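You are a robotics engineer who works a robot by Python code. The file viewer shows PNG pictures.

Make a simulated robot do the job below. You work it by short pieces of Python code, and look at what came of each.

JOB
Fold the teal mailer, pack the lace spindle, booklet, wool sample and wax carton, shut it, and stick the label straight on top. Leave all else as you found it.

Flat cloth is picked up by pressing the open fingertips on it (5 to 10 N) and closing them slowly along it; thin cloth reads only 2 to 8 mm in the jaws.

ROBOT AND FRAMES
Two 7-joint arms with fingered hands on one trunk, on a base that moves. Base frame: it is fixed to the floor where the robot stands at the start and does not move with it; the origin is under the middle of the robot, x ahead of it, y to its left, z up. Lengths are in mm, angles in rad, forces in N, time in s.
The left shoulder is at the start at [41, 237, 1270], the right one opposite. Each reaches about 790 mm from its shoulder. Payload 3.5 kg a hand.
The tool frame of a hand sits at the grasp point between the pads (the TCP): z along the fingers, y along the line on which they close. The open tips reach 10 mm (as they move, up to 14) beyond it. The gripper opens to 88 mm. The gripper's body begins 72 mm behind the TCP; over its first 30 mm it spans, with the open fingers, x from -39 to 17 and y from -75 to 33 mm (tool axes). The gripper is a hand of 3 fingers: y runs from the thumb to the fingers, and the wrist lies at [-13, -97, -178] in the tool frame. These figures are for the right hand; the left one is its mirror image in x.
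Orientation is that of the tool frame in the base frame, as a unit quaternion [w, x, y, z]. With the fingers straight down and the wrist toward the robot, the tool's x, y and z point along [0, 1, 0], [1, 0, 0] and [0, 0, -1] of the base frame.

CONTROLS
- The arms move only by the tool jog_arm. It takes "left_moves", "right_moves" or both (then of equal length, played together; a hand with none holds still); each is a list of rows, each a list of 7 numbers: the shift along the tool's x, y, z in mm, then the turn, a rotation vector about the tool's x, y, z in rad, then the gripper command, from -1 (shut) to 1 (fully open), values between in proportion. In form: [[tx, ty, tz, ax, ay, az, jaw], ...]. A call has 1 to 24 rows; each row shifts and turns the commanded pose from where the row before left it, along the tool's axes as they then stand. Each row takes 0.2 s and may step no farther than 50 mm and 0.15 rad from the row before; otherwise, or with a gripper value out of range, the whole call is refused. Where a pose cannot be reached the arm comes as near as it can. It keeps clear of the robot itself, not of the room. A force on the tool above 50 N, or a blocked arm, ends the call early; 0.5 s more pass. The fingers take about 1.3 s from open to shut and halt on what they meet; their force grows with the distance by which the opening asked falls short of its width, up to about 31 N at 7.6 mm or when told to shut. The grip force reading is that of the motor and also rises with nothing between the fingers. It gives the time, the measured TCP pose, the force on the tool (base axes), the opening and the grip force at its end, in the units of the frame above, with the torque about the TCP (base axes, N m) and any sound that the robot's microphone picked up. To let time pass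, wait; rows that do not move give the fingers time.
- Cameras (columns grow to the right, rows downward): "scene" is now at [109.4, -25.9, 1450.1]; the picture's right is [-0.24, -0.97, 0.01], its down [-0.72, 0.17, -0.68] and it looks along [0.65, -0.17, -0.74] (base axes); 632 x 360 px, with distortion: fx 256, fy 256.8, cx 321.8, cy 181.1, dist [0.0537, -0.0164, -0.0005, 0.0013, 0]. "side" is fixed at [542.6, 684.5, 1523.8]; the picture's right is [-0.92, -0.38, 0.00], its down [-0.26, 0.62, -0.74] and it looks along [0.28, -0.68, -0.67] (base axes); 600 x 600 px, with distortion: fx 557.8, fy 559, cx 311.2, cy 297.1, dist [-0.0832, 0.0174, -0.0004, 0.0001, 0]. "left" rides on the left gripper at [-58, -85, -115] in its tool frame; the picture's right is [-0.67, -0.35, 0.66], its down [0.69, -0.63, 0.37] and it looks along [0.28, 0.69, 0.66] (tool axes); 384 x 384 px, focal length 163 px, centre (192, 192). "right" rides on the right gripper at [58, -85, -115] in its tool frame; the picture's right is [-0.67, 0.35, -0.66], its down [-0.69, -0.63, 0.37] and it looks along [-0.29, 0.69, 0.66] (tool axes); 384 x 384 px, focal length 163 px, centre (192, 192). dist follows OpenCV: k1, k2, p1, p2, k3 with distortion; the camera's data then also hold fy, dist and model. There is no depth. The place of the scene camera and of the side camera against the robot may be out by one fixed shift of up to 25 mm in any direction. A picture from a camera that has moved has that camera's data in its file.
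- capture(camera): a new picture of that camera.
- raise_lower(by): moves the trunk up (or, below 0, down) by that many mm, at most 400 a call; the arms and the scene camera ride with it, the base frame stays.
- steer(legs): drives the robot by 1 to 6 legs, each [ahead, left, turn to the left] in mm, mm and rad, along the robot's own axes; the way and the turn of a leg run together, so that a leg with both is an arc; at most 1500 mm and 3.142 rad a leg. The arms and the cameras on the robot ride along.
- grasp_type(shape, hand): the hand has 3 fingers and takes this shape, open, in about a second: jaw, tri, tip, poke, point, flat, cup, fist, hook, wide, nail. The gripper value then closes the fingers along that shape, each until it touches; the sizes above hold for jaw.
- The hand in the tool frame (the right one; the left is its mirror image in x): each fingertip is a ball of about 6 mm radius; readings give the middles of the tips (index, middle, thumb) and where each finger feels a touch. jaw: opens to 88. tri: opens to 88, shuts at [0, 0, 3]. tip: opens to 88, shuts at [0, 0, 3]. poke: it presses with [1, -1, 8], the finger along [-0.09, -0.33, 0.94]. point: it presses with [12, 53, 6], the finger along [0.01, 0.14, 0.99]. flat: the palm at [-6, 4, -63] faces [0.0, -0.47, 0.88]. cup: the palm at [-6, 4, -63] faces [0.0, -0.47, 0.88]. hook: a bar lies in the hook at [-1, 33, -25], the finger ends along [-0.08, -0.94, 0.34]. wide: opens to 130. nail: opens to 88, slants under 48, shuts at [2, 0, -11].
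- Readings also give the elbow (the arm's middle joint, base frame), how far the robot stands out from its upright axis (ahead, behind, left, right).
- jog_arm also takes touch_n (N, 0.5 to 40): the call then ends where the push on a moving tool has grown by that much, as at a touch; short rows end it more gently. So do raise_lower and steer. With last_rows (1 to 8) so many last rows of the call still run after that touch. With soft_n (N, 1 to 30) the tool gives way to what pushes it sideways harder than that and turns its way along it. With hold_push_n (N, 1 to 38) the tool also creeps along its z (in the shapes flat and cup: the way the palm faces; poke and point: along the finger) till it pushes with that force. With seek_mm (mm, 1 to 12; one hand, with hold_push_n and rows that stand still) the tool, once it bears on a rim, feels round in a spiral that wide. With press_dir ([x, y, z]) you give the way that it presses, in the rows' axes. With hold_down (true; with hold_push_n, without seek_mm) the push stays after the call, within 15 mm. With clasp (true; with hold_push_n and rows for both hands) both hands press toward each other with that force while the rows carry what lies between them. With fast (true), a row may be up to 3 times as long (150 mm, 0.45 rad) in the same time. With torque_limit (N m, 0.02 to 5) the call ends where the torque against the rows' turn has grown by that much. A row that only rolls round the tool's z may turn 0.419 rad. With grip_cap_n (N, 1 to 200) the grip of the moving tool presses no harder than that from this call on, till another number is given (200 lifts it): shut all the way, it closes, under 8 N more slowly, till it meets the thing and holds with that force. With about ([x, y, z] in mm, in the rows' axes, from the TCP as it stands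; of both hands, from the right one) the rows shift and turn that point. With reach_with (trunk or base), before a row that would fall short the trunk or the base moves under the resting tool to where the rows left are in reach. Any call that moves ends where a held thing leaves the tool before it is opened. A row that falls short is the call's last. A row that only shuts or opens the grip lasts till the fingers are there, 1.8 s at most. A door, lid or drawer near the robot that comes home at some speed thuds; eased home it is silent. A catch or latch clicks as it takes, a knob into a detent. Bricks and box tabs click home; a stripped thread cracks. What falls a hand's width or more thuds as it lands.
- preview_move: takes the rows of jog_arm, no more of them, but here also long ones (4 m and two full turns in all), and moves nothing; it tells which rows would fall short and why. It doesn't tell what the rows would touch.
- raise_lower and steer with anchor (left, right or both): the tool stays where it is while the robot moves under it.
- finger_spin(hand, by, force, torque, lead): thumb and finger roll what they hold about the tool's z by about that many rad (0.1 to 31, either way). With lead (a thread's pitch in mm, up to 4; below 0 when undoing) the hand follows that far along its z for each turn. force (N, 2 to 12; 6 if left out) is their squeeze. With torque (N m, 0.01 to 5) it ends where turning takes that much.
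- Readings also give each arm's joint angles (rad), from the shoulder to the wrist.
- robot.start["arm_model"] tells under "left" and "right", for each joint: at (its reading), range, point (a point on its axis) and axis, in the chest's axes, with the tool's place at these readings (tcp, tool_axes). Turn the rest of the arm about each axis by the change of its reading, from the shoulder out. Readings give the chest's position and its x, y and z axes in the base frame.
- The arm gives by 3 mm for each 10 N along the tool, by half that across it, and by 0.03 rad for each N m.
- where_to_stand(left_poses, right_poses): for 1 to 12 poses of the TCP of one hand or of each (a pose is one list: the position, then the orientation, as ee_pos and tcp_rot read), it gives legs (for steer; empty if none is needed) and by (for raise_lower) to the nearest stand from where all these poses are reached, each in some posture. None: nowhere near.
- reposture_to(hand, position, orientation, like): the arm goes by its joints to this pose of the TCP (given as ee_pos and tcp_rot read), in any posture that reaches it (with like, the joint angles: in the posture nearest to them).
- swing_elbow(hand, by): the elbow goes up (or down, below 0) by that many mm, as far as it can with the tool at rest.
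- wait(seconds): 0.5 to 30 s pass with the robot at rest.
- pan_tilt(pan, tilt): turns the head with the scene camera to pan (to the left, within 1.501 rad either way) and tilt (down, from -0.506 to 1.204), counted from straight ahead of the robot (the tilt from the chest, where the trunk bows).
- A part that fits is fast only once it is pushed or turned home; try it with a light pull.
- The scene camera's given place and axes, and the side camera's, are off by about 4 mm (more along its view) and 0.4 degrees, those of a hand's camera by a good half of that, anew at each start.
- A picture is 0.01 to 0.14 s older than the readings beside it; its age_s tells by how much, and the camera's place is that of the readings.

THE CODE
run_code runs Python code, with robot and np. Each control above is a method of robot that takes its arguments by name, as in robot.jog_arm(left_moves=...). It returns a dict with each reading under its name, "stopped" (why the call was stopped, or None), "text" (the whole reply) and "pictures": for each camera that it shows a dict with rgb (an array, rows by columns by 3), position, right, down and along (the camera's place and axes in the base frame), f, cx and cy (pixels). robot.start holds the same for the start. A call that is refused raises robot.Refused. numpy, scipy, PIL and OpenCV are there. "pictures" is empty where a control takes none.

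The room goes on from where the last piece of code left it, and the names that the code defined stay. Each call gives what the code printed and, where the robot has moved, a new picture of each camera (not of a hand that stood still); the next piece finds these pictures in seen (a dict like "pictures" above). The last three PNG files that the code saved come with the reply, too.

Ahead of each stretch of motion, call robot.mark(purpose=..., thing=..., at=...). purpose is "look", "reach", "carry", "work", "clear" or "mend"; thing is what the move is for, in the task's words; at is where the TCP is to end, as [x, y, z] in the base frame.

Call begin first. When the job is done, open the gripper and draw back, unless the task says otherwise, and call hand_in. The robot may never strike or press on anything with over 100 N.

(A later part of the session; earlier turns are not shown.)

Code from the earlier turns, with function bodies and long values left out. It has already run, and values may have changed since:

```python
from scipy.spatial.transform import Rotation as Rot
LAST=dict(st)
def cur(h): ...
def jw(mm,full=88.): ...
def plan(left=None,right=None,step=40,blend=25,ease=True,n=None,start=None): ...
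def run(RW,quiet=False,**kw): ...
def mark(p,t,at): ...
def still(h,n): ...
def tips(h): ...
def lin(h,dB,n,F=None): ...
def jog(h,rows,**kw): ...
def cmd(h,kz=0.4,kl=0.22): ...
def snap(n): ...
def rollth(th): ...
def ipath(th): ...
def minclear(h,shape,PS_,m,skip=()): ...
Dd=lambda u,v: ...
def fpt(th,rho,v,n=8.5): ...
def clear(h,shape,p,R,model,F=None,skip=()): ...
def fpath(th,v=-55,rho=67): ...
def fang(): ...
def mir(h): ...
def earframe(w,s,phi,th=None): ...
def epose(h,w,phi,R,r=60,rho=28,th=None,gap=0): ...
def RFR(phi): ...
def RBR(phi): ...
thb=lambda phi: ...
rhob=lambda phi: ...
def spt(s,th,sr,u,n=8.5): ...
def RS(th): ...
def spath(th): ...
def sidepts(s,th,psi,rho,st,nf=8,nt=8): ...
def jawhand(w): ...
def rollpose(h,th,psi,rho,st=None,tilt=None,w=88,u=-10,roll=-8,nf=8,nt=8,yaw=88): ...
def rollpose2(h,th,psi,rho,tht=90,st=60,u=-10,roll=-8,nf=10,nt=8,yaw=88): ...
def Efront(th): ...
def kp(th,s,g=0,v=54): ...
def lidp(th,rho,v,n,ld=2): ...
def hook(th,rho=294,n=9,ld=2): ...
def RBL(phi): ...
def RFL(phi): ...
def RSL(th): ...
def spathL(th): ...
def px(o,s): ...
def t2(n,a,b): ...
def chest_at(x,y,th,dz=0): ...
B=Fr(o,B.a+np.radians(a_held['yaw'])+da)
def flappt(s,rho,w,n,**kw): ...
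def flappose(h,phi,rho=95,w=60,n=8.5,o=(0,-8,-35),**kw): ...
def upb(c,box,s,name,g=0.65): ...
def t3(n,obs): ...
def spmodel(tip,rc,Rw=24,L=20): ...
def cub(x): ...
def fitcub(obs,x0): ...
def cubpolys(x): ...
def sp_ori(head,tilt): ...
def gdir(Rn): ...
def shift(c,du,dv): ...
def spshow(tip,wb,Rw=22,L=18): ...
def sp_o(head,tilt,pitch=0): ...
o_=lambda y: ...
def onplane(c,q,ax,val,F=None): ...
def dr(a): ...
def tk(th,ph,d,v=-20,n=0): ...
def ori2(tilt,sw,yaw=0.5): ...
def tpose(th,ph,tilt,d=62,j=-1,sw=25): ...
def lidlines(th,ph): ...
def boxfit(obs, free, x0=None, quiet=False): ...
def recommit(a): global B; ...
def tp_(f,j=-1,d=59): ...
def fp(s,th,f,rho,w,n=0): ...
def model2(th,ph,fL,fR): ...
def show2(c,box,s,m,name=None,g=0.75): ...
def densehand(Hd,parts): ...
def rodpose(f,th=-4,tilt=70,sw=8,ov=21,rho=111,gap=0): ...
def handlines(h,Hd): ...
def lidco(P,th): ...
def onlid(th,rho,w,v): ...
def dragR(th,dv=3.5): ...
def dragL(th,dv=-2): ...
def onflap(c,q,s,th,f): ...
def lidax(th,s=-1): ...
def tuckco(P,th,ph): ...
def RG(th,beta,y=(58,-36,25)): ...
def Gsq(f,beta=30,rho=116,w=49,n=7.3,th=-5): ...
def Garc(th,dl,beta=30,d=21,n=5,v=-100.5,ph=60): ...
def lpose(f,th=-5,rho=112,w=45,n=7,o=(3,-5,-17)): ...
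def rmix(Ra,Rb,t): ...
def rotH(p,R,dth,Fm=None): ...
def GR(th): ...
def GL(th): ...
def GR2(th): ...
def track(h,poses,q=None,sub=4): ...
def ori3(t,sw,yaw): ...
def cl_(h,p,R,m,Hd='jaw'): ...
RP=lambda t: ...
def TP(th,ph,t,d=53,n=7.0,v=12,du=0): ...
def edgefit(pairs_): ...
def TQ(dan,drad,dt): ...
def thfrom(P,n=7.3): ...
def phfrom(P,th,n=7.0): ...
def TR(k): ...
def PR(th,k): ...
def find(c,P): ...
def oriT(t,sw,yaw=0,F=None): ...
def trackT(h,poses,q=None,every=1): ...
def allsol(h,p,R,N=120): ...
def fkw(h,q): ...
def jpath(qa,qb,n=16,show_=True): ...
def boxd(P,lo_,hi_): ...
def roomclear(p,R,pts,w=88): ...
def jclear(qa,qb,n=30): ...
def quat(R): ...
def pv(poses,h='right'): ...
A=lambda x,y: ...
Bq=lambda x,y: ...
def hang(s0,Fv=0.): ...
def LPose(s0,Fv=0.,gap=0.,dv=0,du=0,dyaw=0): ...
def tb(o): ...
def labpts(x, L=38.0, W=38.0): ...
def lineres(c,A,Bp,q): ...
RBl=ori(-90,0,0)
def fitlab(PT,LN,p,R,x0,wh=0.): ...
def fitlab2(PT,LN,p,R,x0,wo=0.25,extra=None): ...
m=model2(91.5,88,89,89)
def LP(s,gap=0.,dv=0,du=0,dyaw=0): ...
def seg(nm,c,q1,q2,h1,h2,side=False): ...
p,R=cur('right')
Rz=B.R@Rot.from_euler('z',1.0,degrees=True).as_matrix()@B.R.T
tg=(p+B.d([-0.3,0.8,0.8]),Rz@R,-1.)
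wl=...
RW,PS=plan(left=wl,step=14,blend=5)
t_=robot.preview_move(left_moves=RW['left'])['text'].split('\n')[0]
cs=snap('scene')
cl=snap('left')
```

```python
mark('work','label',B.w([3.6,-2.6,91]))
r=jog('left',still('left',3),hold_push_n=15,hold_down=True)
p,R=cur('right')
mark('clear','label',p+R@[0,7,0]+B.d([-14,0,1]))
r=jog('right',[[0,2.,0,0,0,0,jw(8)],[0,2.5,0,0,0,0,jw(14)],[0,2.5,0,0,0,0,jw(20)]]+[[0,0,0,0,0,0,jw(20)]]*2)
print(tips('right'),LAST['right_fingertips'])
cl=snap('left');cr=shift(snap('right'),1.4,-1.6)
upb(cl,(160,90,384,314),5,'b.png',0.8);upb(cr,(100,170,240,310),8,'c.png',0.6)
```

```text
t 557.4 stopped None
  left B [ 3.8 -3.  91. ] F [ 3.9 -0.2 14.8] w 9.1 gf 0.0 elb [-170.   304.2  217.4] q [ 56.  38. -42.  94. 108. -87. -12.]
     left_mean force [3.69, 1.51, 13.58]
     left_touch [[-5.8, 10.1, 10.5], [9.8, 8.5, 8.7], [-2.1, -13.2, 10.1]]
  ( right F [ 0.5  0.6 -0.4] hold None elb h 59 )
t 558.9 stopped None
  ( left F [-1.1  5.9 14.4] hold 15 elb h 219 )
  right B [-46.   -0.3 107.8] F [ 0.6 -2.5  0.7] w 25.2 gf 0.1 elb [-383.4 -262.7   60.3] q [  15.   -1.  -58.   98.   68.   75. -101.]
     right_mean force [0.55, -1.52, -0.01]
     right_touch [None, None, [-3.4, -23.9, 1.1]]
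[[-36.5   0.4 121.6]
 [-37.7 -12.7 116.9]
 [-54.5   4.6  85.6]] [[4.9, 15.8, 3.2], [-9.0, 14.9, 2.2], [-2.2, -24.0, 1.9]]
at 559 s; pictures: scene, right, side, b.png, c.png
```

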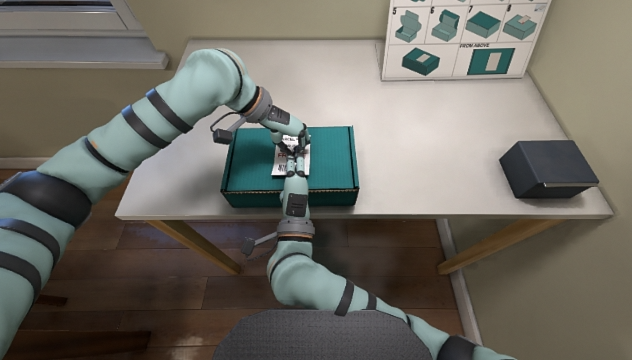

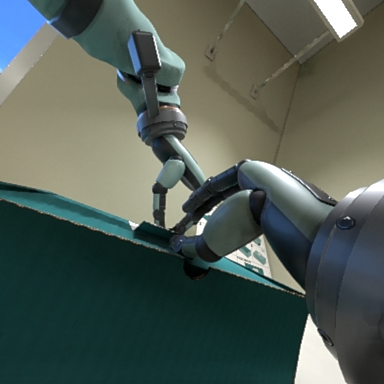

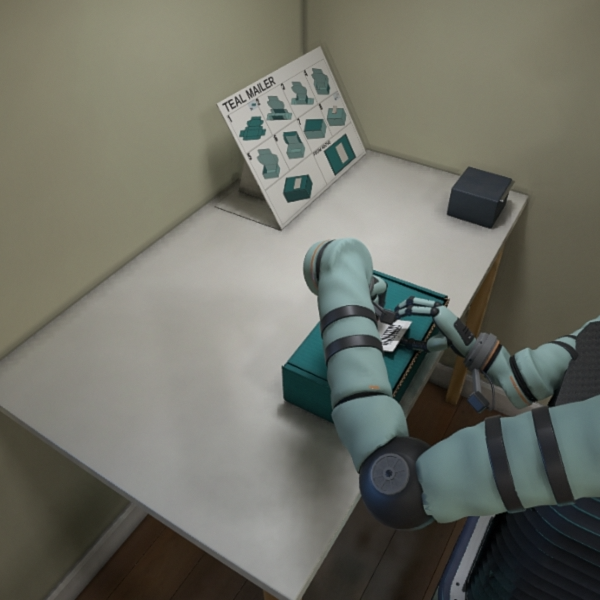

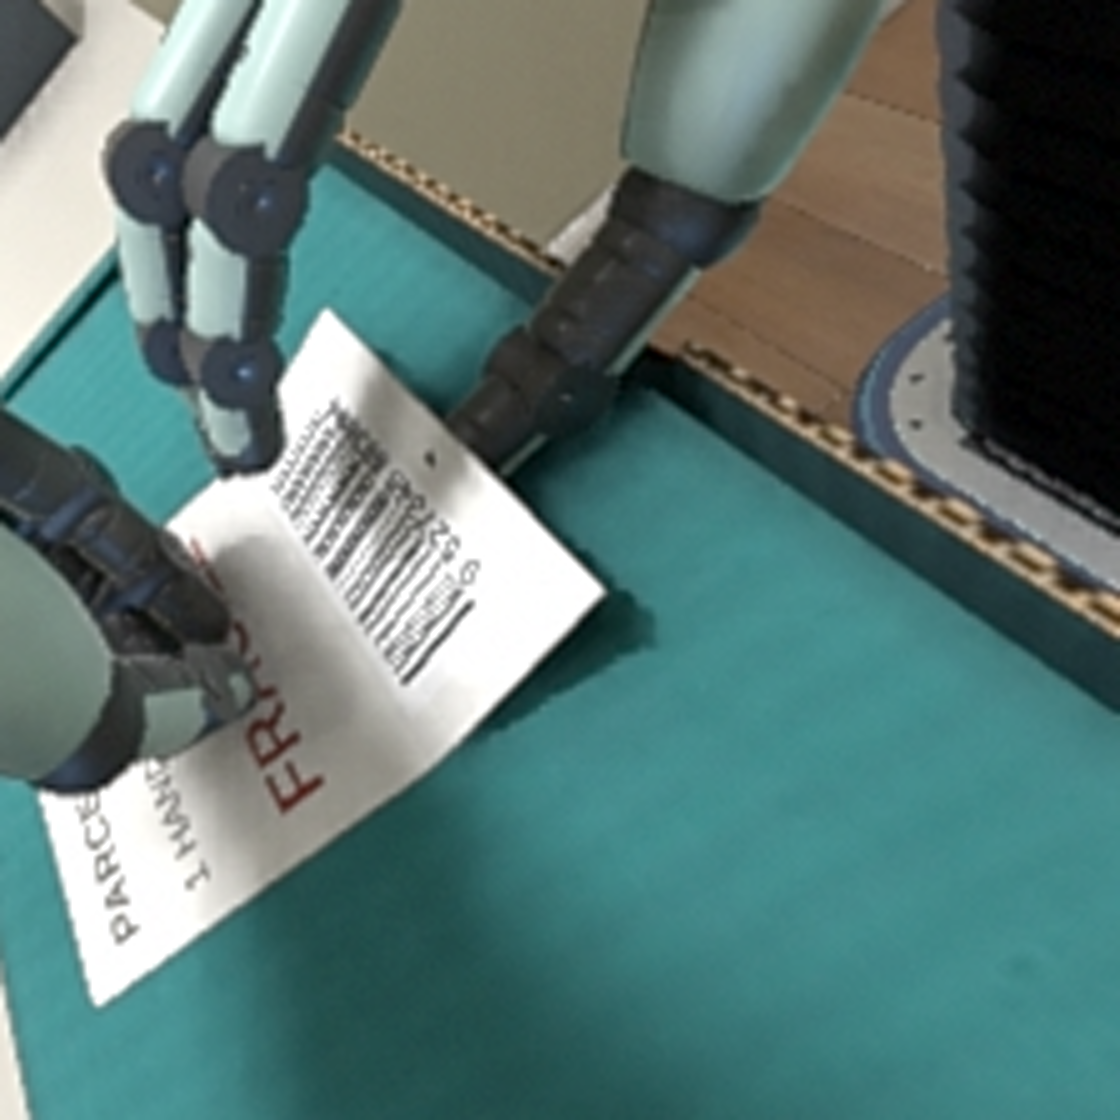

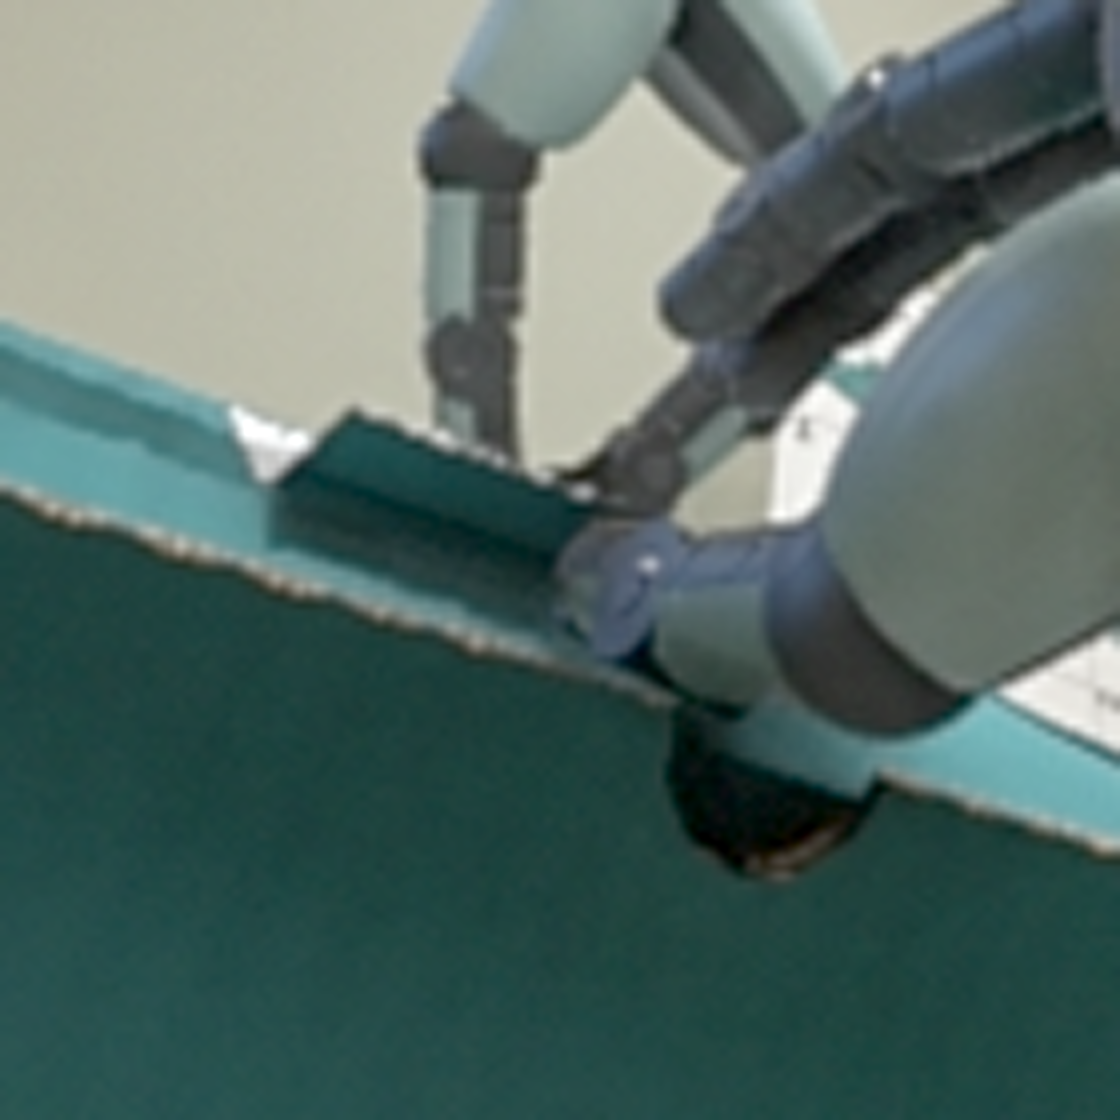

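```python
r=jog('right',lin('right',[-14,0,3],7),touch_n=7)
print(tips('right'),LAST['right_fingertips'])
cs=snap('scene');cl=snap('left');cr=shift(snap('right'),1.4,-1.6)
upb(cs,(210,80,390,230),8,'a.png',0.8);upb(cl,(160,90,384,314),5,'b.png',0.8);upb(cr,(100,170,240,310),8,'c.png',0.6)
```

```text
t 560.6 stopped stopped in row 6 (right hand): the force on the tool changed by as much as was asked; the commanded pose now lies on the row's line, as far along as the tool got
  ( left F [-3.  -0.6 16.4] hold 15 elb h 218 )
  right B [-53.6  -1.8 108.3] F [-0.1 -0.3 -0.2] w 20.2 gf 0.1 elb [-392.  -265.    56.2] q [  14.   -1.  -59.   99.   68.   76. -102.]
[[-44.   -1.1 122.1]
 [-45.2 -14.2 117.4]
 [-59.7   3.3  92. ]] [[4.9, 15.8, 3.2], [-9.0, 14.9, 2.2], [-0.2, -18.0, 1.8]]
at 561 s; pictures: scene, right, side, a.png, b.png, c.png
```

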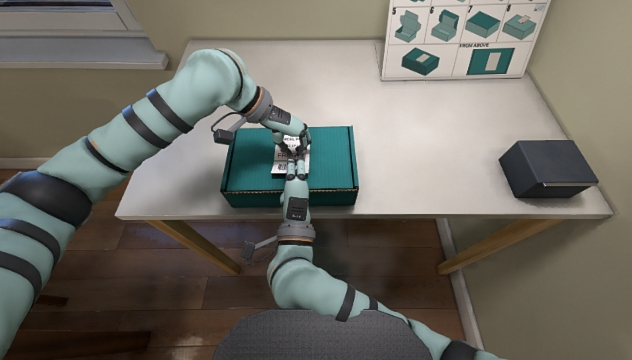

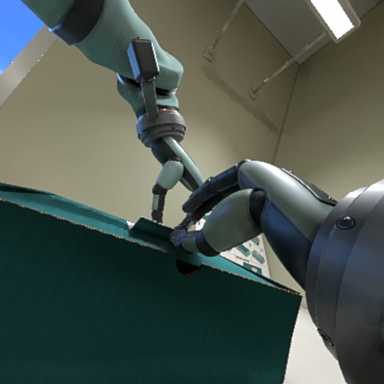

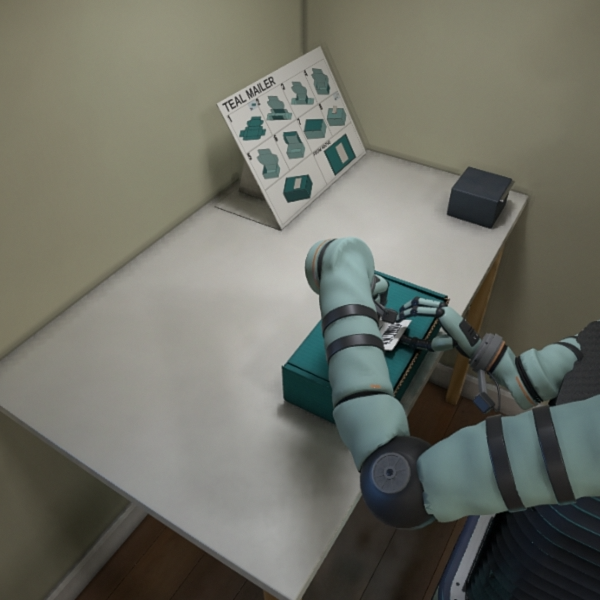

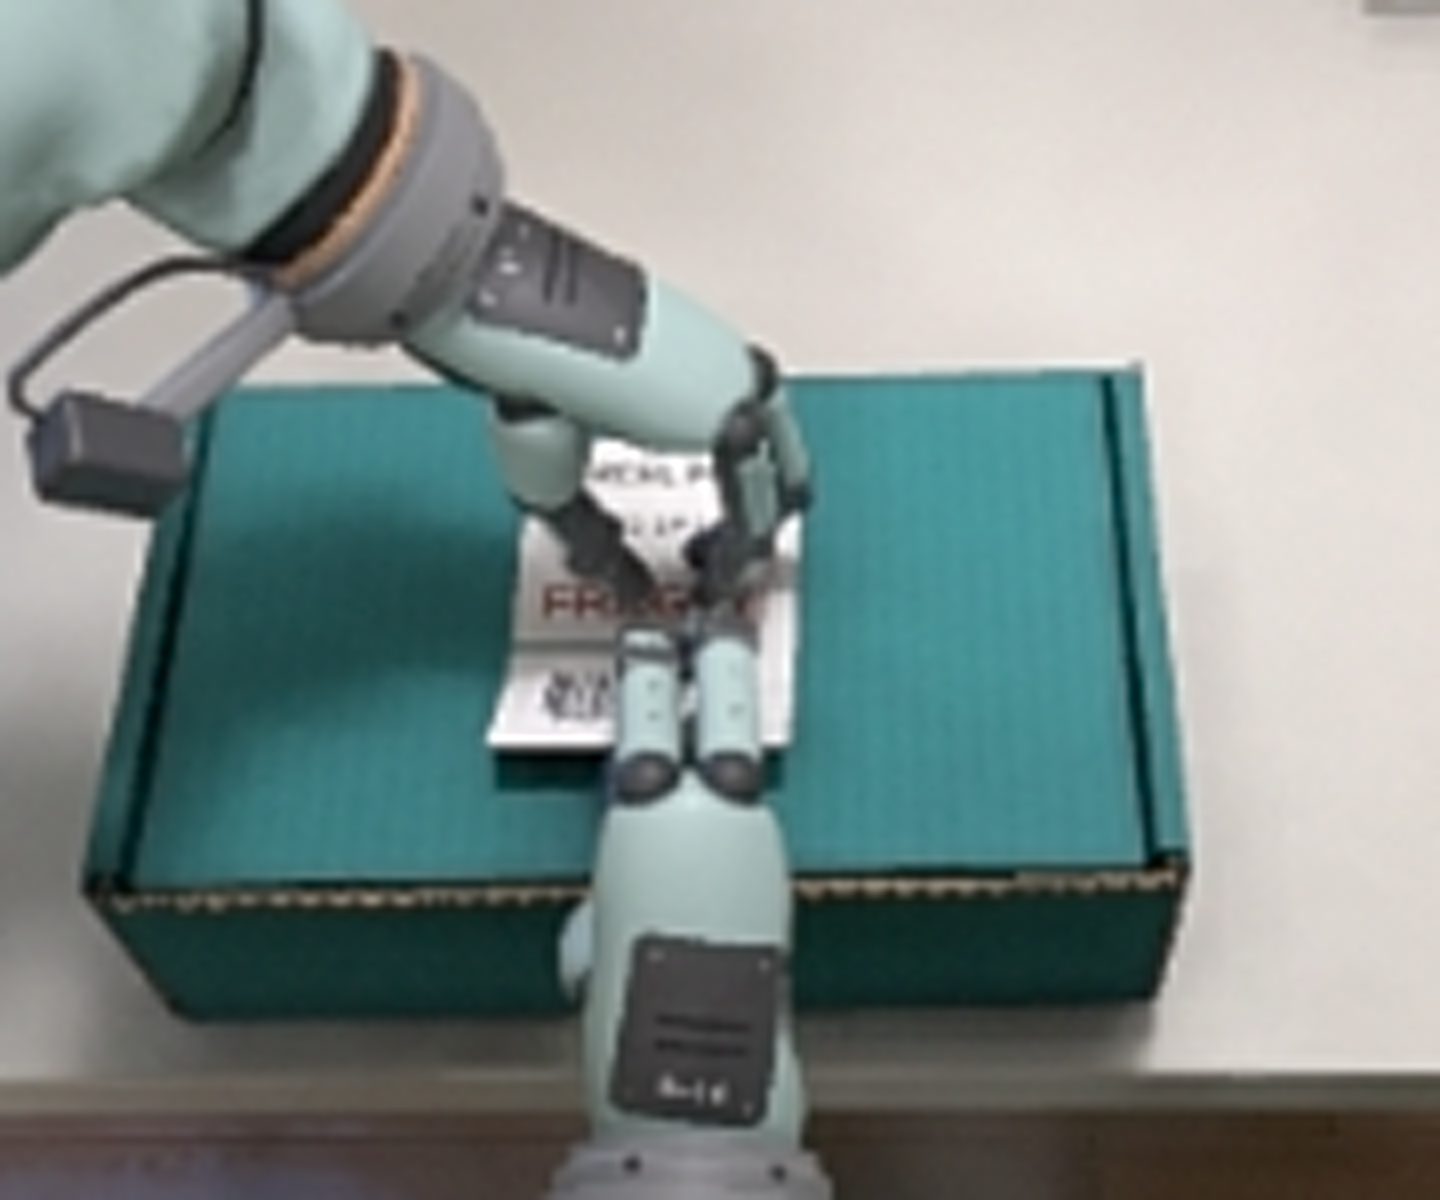

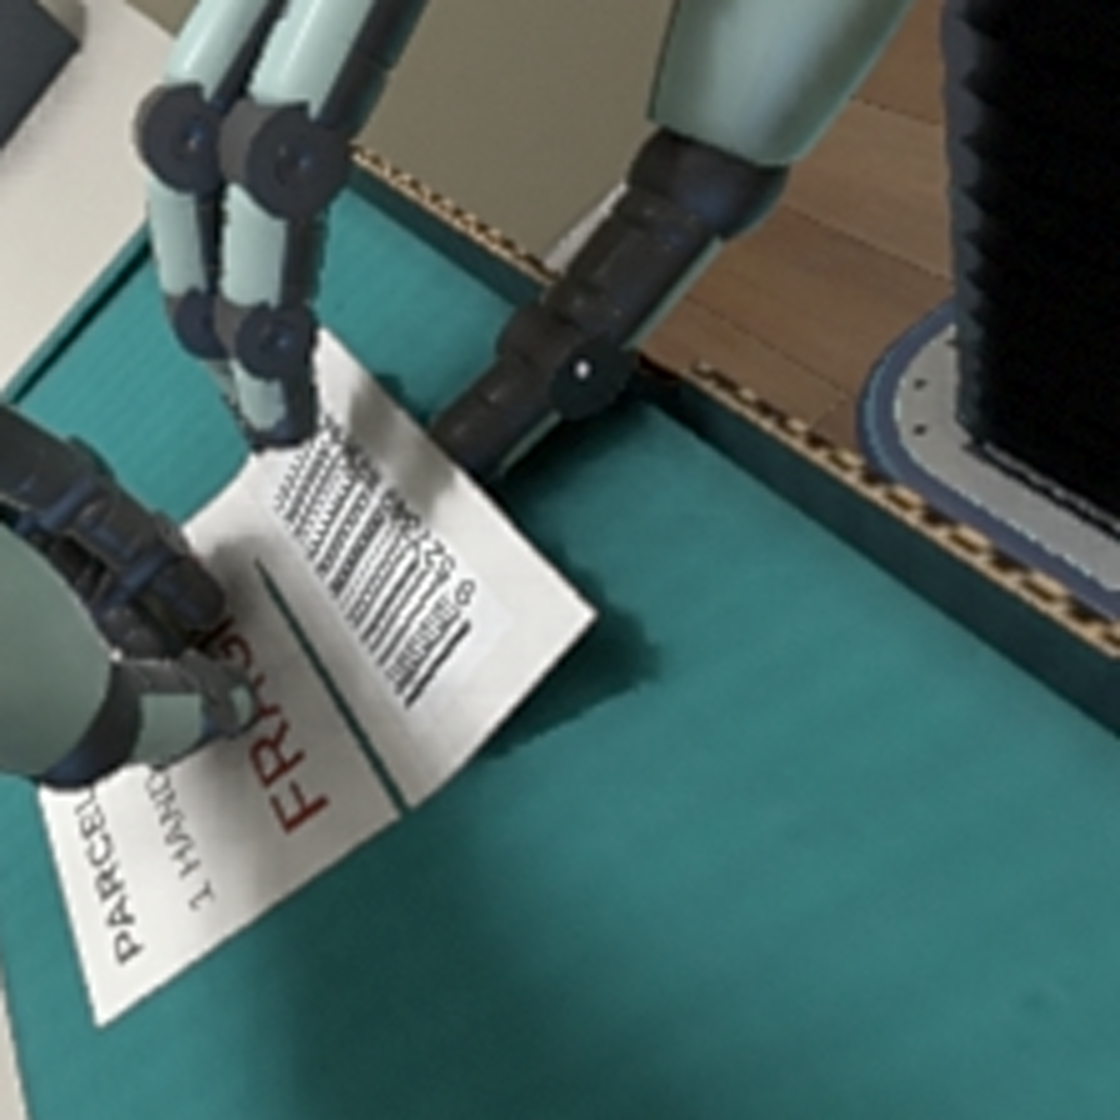

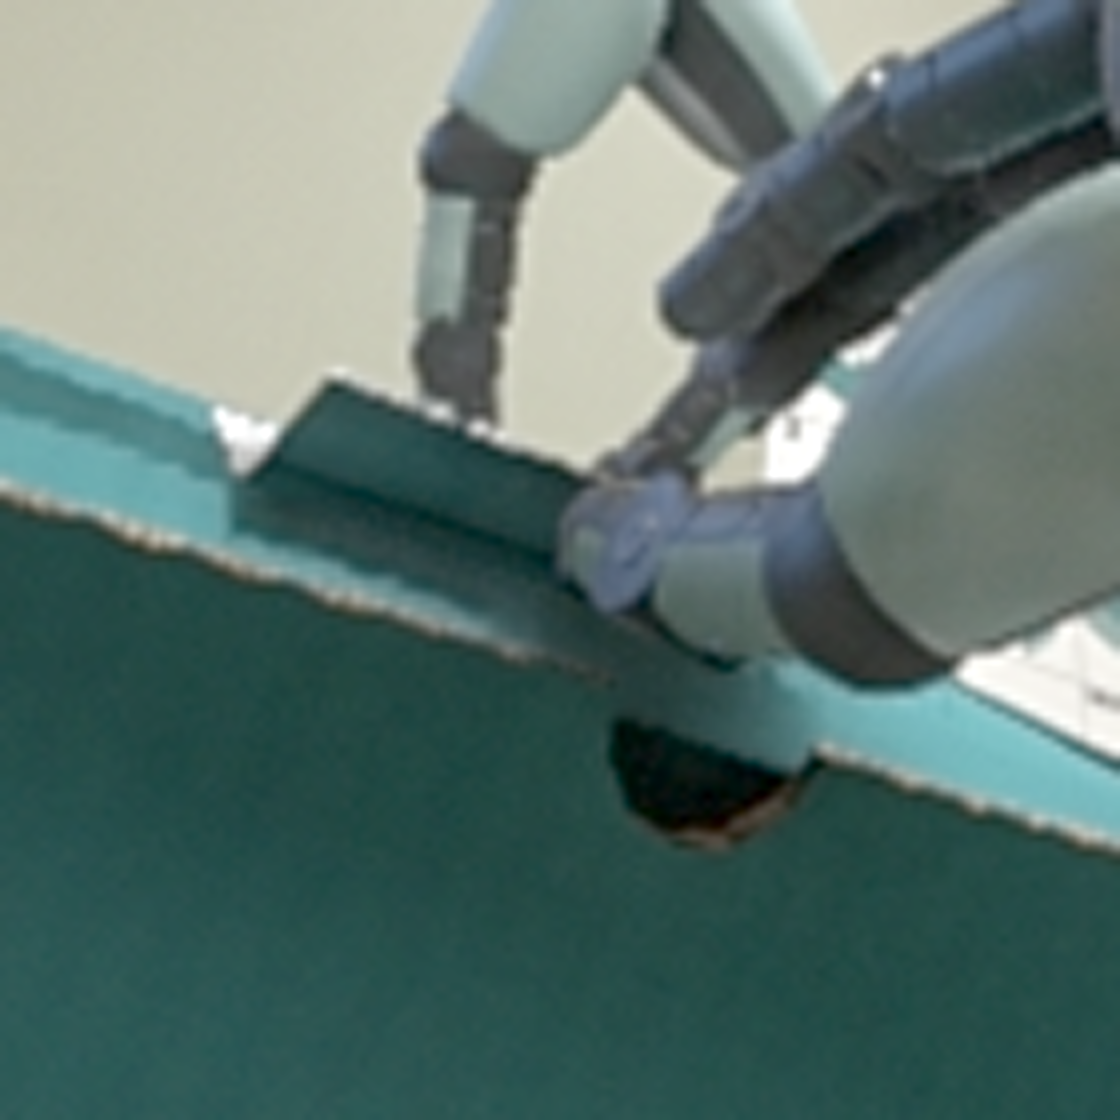

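```python
p,R=cur('right')
mark('clear','label',p+B.d([-25,0,3]))
r=jog('right',lin('right',[-25,0,3],5),touch_n=4)
print(tips('right'),LAST['right_fingertips'])
cs=snap('scene');cl=snap('left');cr=shift(snap('right'),1.4,-1.6)
upb(cs,(210,80,390,230),8,'a.png',0.8);upb(cl,(160,90,384,314),5,'b.png',0.8);upb(cr,(100,170,240,310),8,'c.png',0.6)
```

```text
t 562.7 stopped None
  ( left F [-1.6 -2.6 15.7] hold 15 elb h 218 )
  right B [-76.9  -0.9 112. ] F [-0.   1.   0.8] w 19.6 gf 0.0 elb [-404.9 -263.2   54.6] q [  11.   -1.  -61.  102.   65.   76. -103.]
[[-67.3  -0.2 125.8]
 [-68.6 -13.3 121.1]
 [-82.4   4.4  95.9]] [[4.9, 15.8, 3.2], [-9.0, 14.9, 2.2], [0.0, -17.7, 2.2]]
at 563 s; pictures: scene, right, left, side, a.png, b.png, c.png
```

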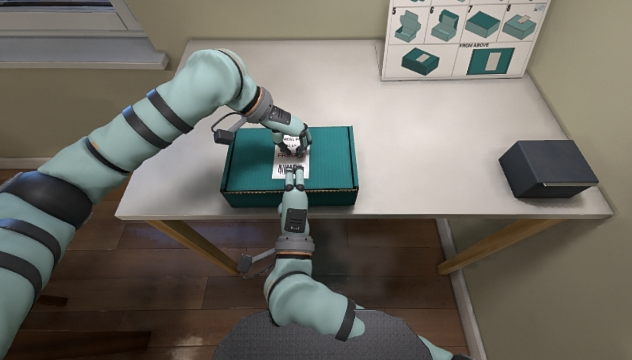

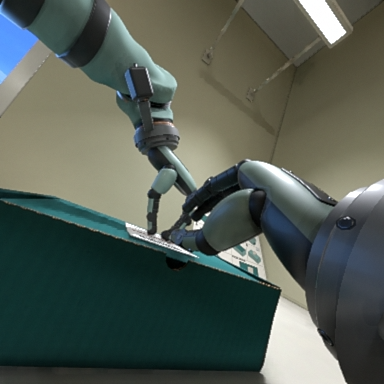

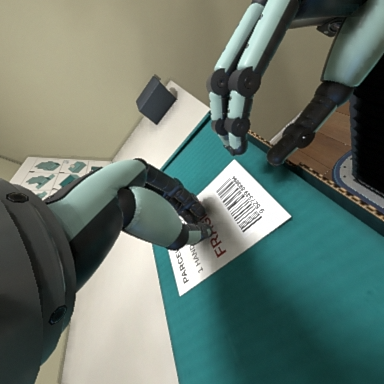

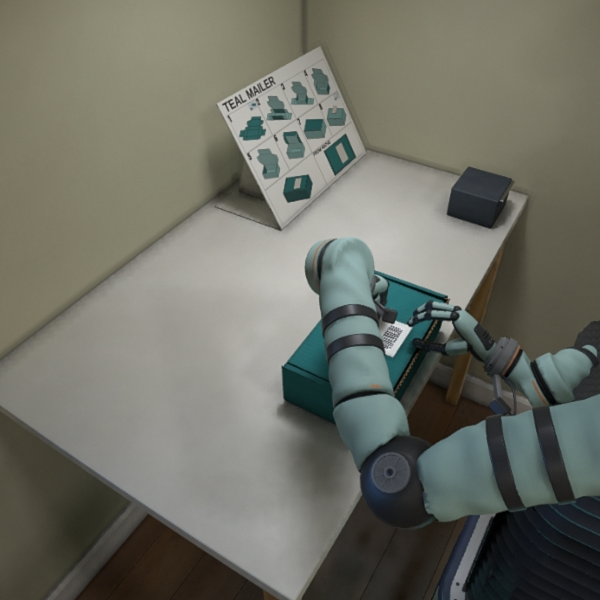

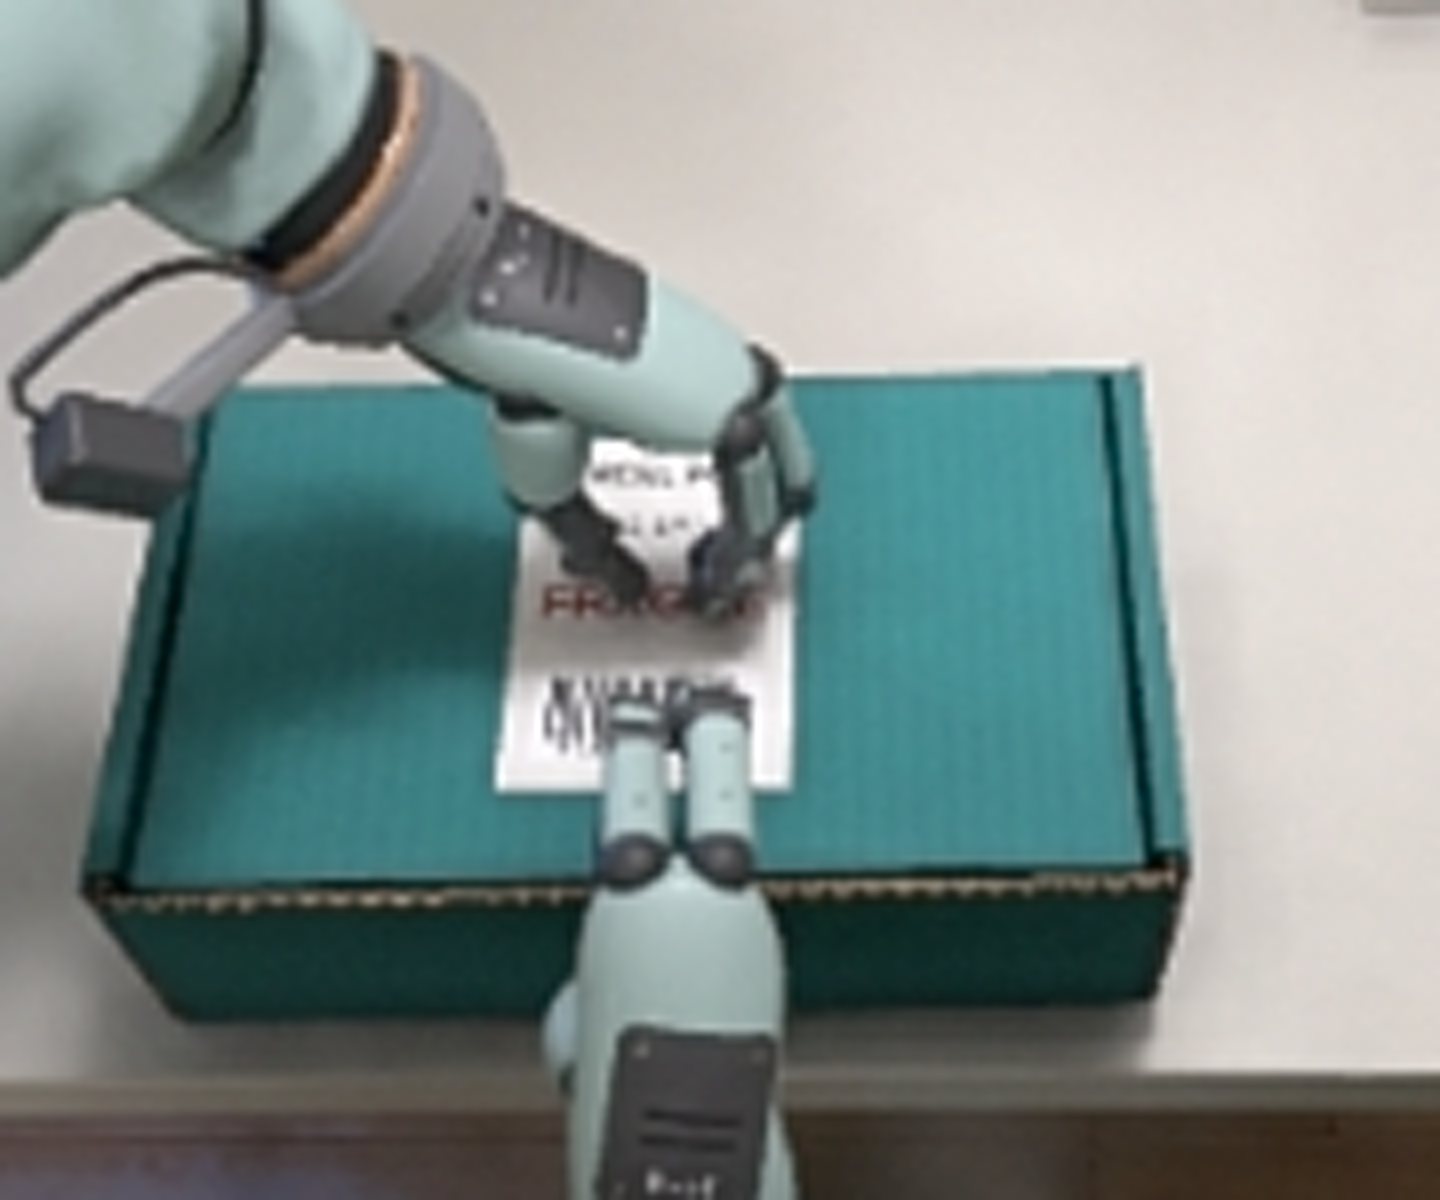

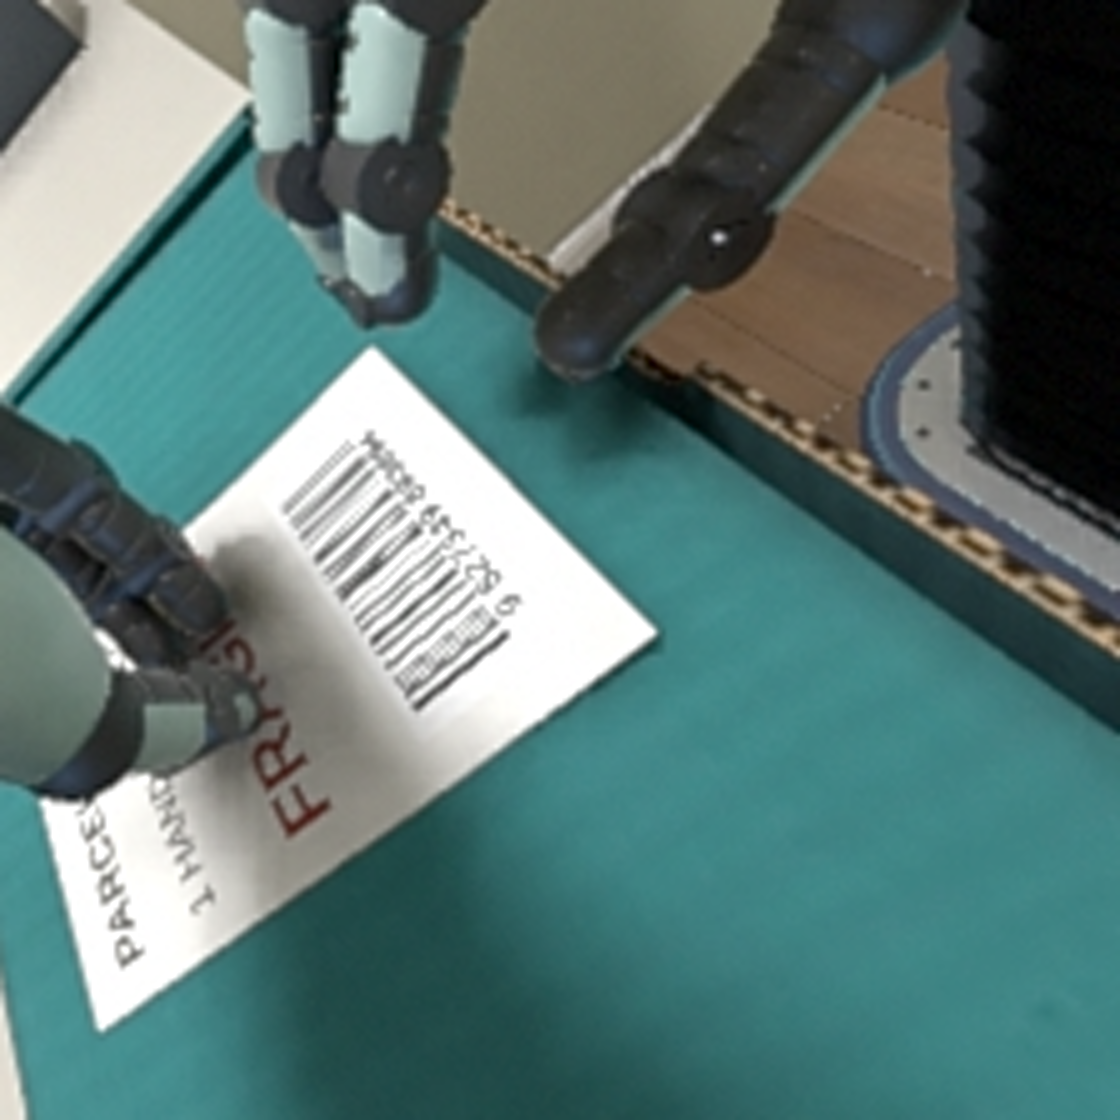

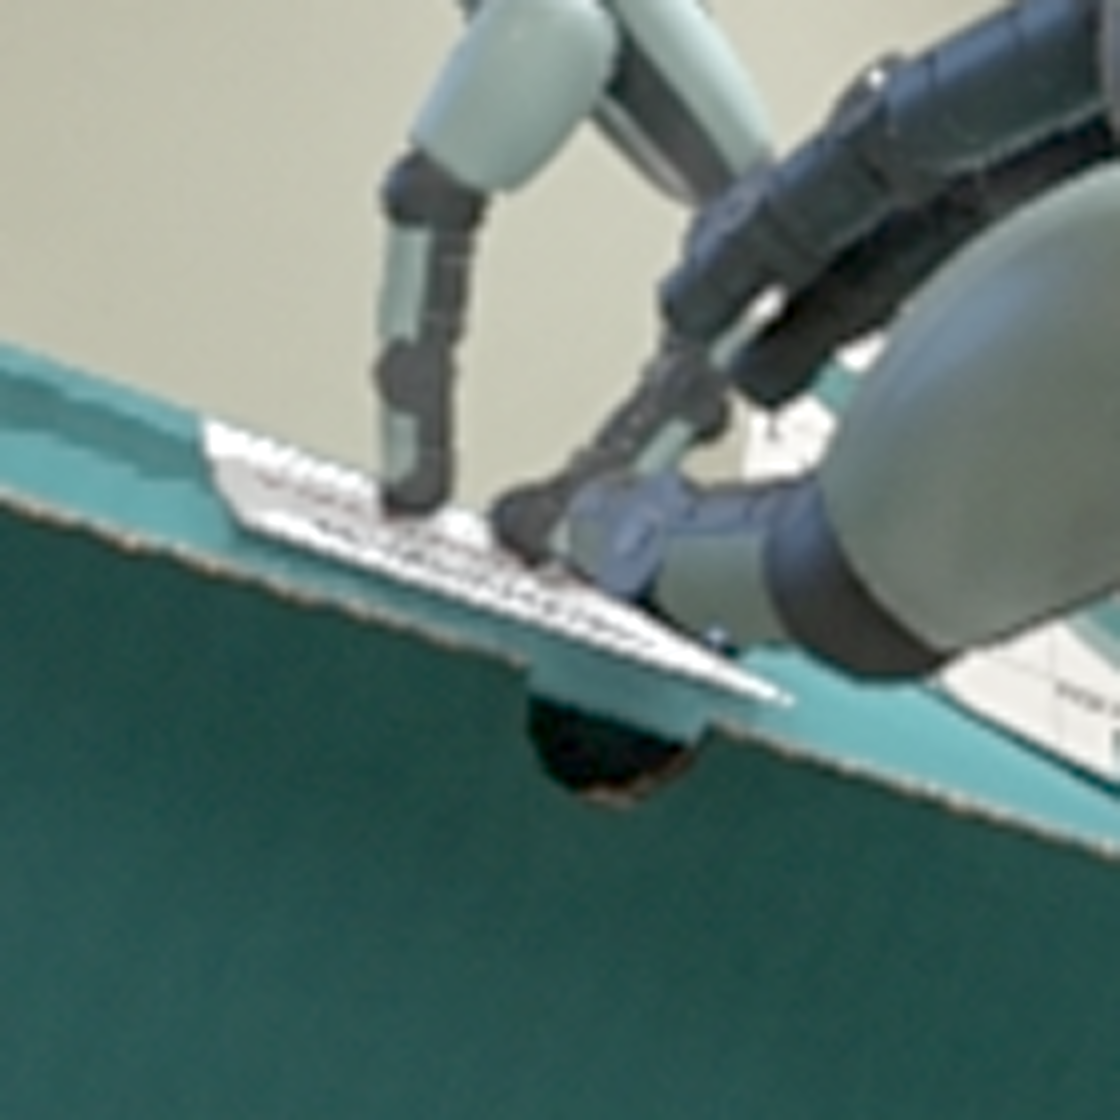

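```python
p,R=cur('right');pl,Rl=cur('left')
off=np.array([0,0,3.5])   # the command lies this much under the measured pose while it presses
wr=[(p+B.d([-28,-18,22]),R,jw(45)),(B.w([-125,-170,190]),R,1.0)]
wl=[(B.w([2,-2.5,101]),RBl,jw(12)),(B.w([-18,-2.5,105]),RBl,jw(20)),(B.w([-37,-2.5,101]),RBl,jw(28)),(B.w([-38,-2.5,96]),RBl,jw(28))]
RW,PS=plan(left=wl,right=wr,step=34,blend=8);print(len(RW['left']))
for (p_,R_,j),(pl_,Rl_,jl) in zip(PS['right'],PS['left']): print(B.l(p_),round((j+1)*44),clear('right',jawhand((j+1)*44),p_,R_,m)['thumb'],roomclear(p_,R_,None,0),'|',B.l(pl_),round((jl+1)*44))
t_=robot.preview_move(left_moves=RW['left'],right_moves=RW['right'])['text'].split('\n')[0];print(t_)
```

```text
8
[-87.7  -7.8 120.4] 30 13 front {'table': 110, 'box': 22, 'disp': 466, 'lab': 480, 'wall': 637} | [ 1.4 -3.6 95.6] 10
[-105.6  -24.6  136. ] 47 33 front {'table': 125, 'box': 42, 'disp': 457, 'lab': 469, 'wall': 620} | [ -1.7  -2.7 100.9] 13
[-109.5  -53.1  146.6] 55 42 front {'table': 136, 'box': 53, 'disp': 433, 'lab': 444, 'wall': 592} | [ -8.9  -2.5 103.2] 16
[-113.2  -81.6  157.2] 63 51 front {'table': 147, 'box': 64, 'disp': 409, 'lab': 420, 'wall': 563} | [-17.   -2.5 104.2] 20
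[-117.  -110.1  167.8] 71 60 front {'table': 158, 'box': 75, 'disp': 387, 'lab': 396, 'wall': 534} | [-25.1  -2.5 103.5] 23
[-120.8 -138.6  178.4] 79 69 front {'table': 168, 'box': 87, 'disp': 364, 'lab': 374, 'wall': 506} | [-32.7  -2.5 101.4] 26
[-123.7 -160.   186.3] 85 77 front {'table': 177, 'box': 97, 'disp': 348, 'lab': 358, 'wall': 484} | [-36.6  -2.5  98. ] 28
[-125. -170.  190.] 88 81 front {'table': 180, 'box': 103, 'disp': 340, 'lab': 350, 'wall': 474} | [-38.   -2.5  96. ] 28
every row is in reach
at 563 s; pictures: scene, side
```

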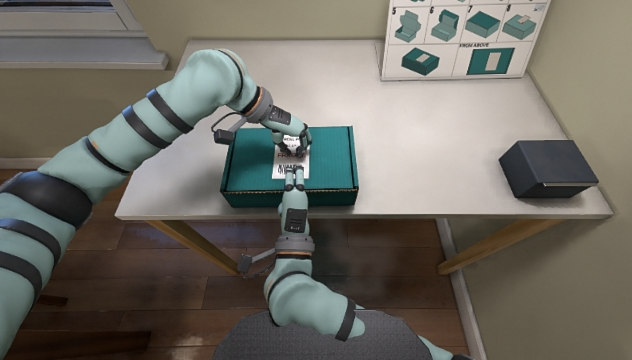

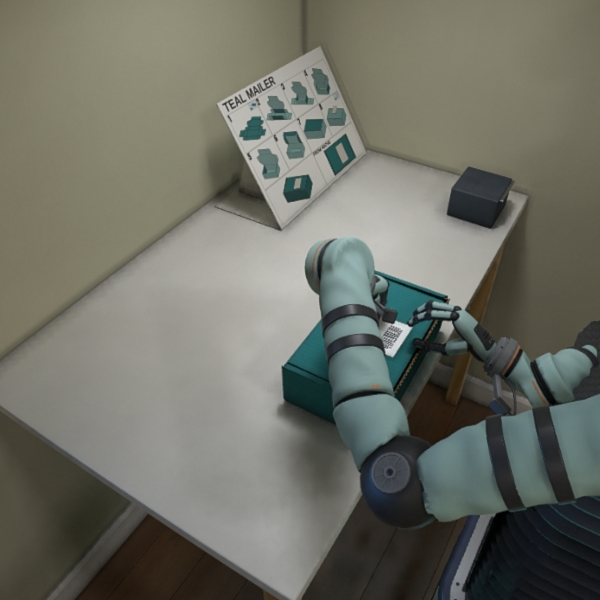

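```python
mark('work','label',B.w([-38,-2.5,89]))
r=run(RW)
r=jog('left',still('left',7),hold_push_n=14)
print(tips('left'))
cs=snap('scene');cl=snap('left')
upb(cs,(210,80,390,230),8,'a.png',0.8);upb(cl,(130,90,384,384),4,'b.png',0.8)
```

```text
t 564.8 stopped None
  left B [-36.8  -2.1  90.9] F [ 0.4 -0.9  3.4] w 27.6 gf 0.1 elb [-185.4  328.1  216.2] q [ 52.  42. -43. 104. 106. -85.  -6.]
     left_touch [None, None, [-3.8, -23.3, 10.3]]
  right B [-124.3 -170.6  189.9] F [-0.8  0.5 -0.5] w 81.0 gf 0.1 elb [-472.9 -406.2   75. ] q [  -1.   27.  -53.  143.   82.   71. -115.]
t 566.8 stopped None
  left B [-36.7  -2.9  91.3] F [ 1.8  0.1 14.6] w 26.3 gf 0.0 elb [-188.   323.1  217.6] q [ 52.  42. -43. 104. 105. -85.  -6.]
     left_mean force [1.17, -0.52, 12.24]
     left_touch [[-7.5, 21.3, 9.3], [12.3, 17.9, 9.6], [-2.3, -23.5, 10.5]]
  ( right F [-0.4  0.3 -0.1] hold None elb h 75 )
[[-41.9 -23.4  87.3]
 [-27.8 -22.7  88.5]
 [-36.6  18.7  88.6]]
at 567 s; pictures: scene, right, left, side, a.png, b.png
```

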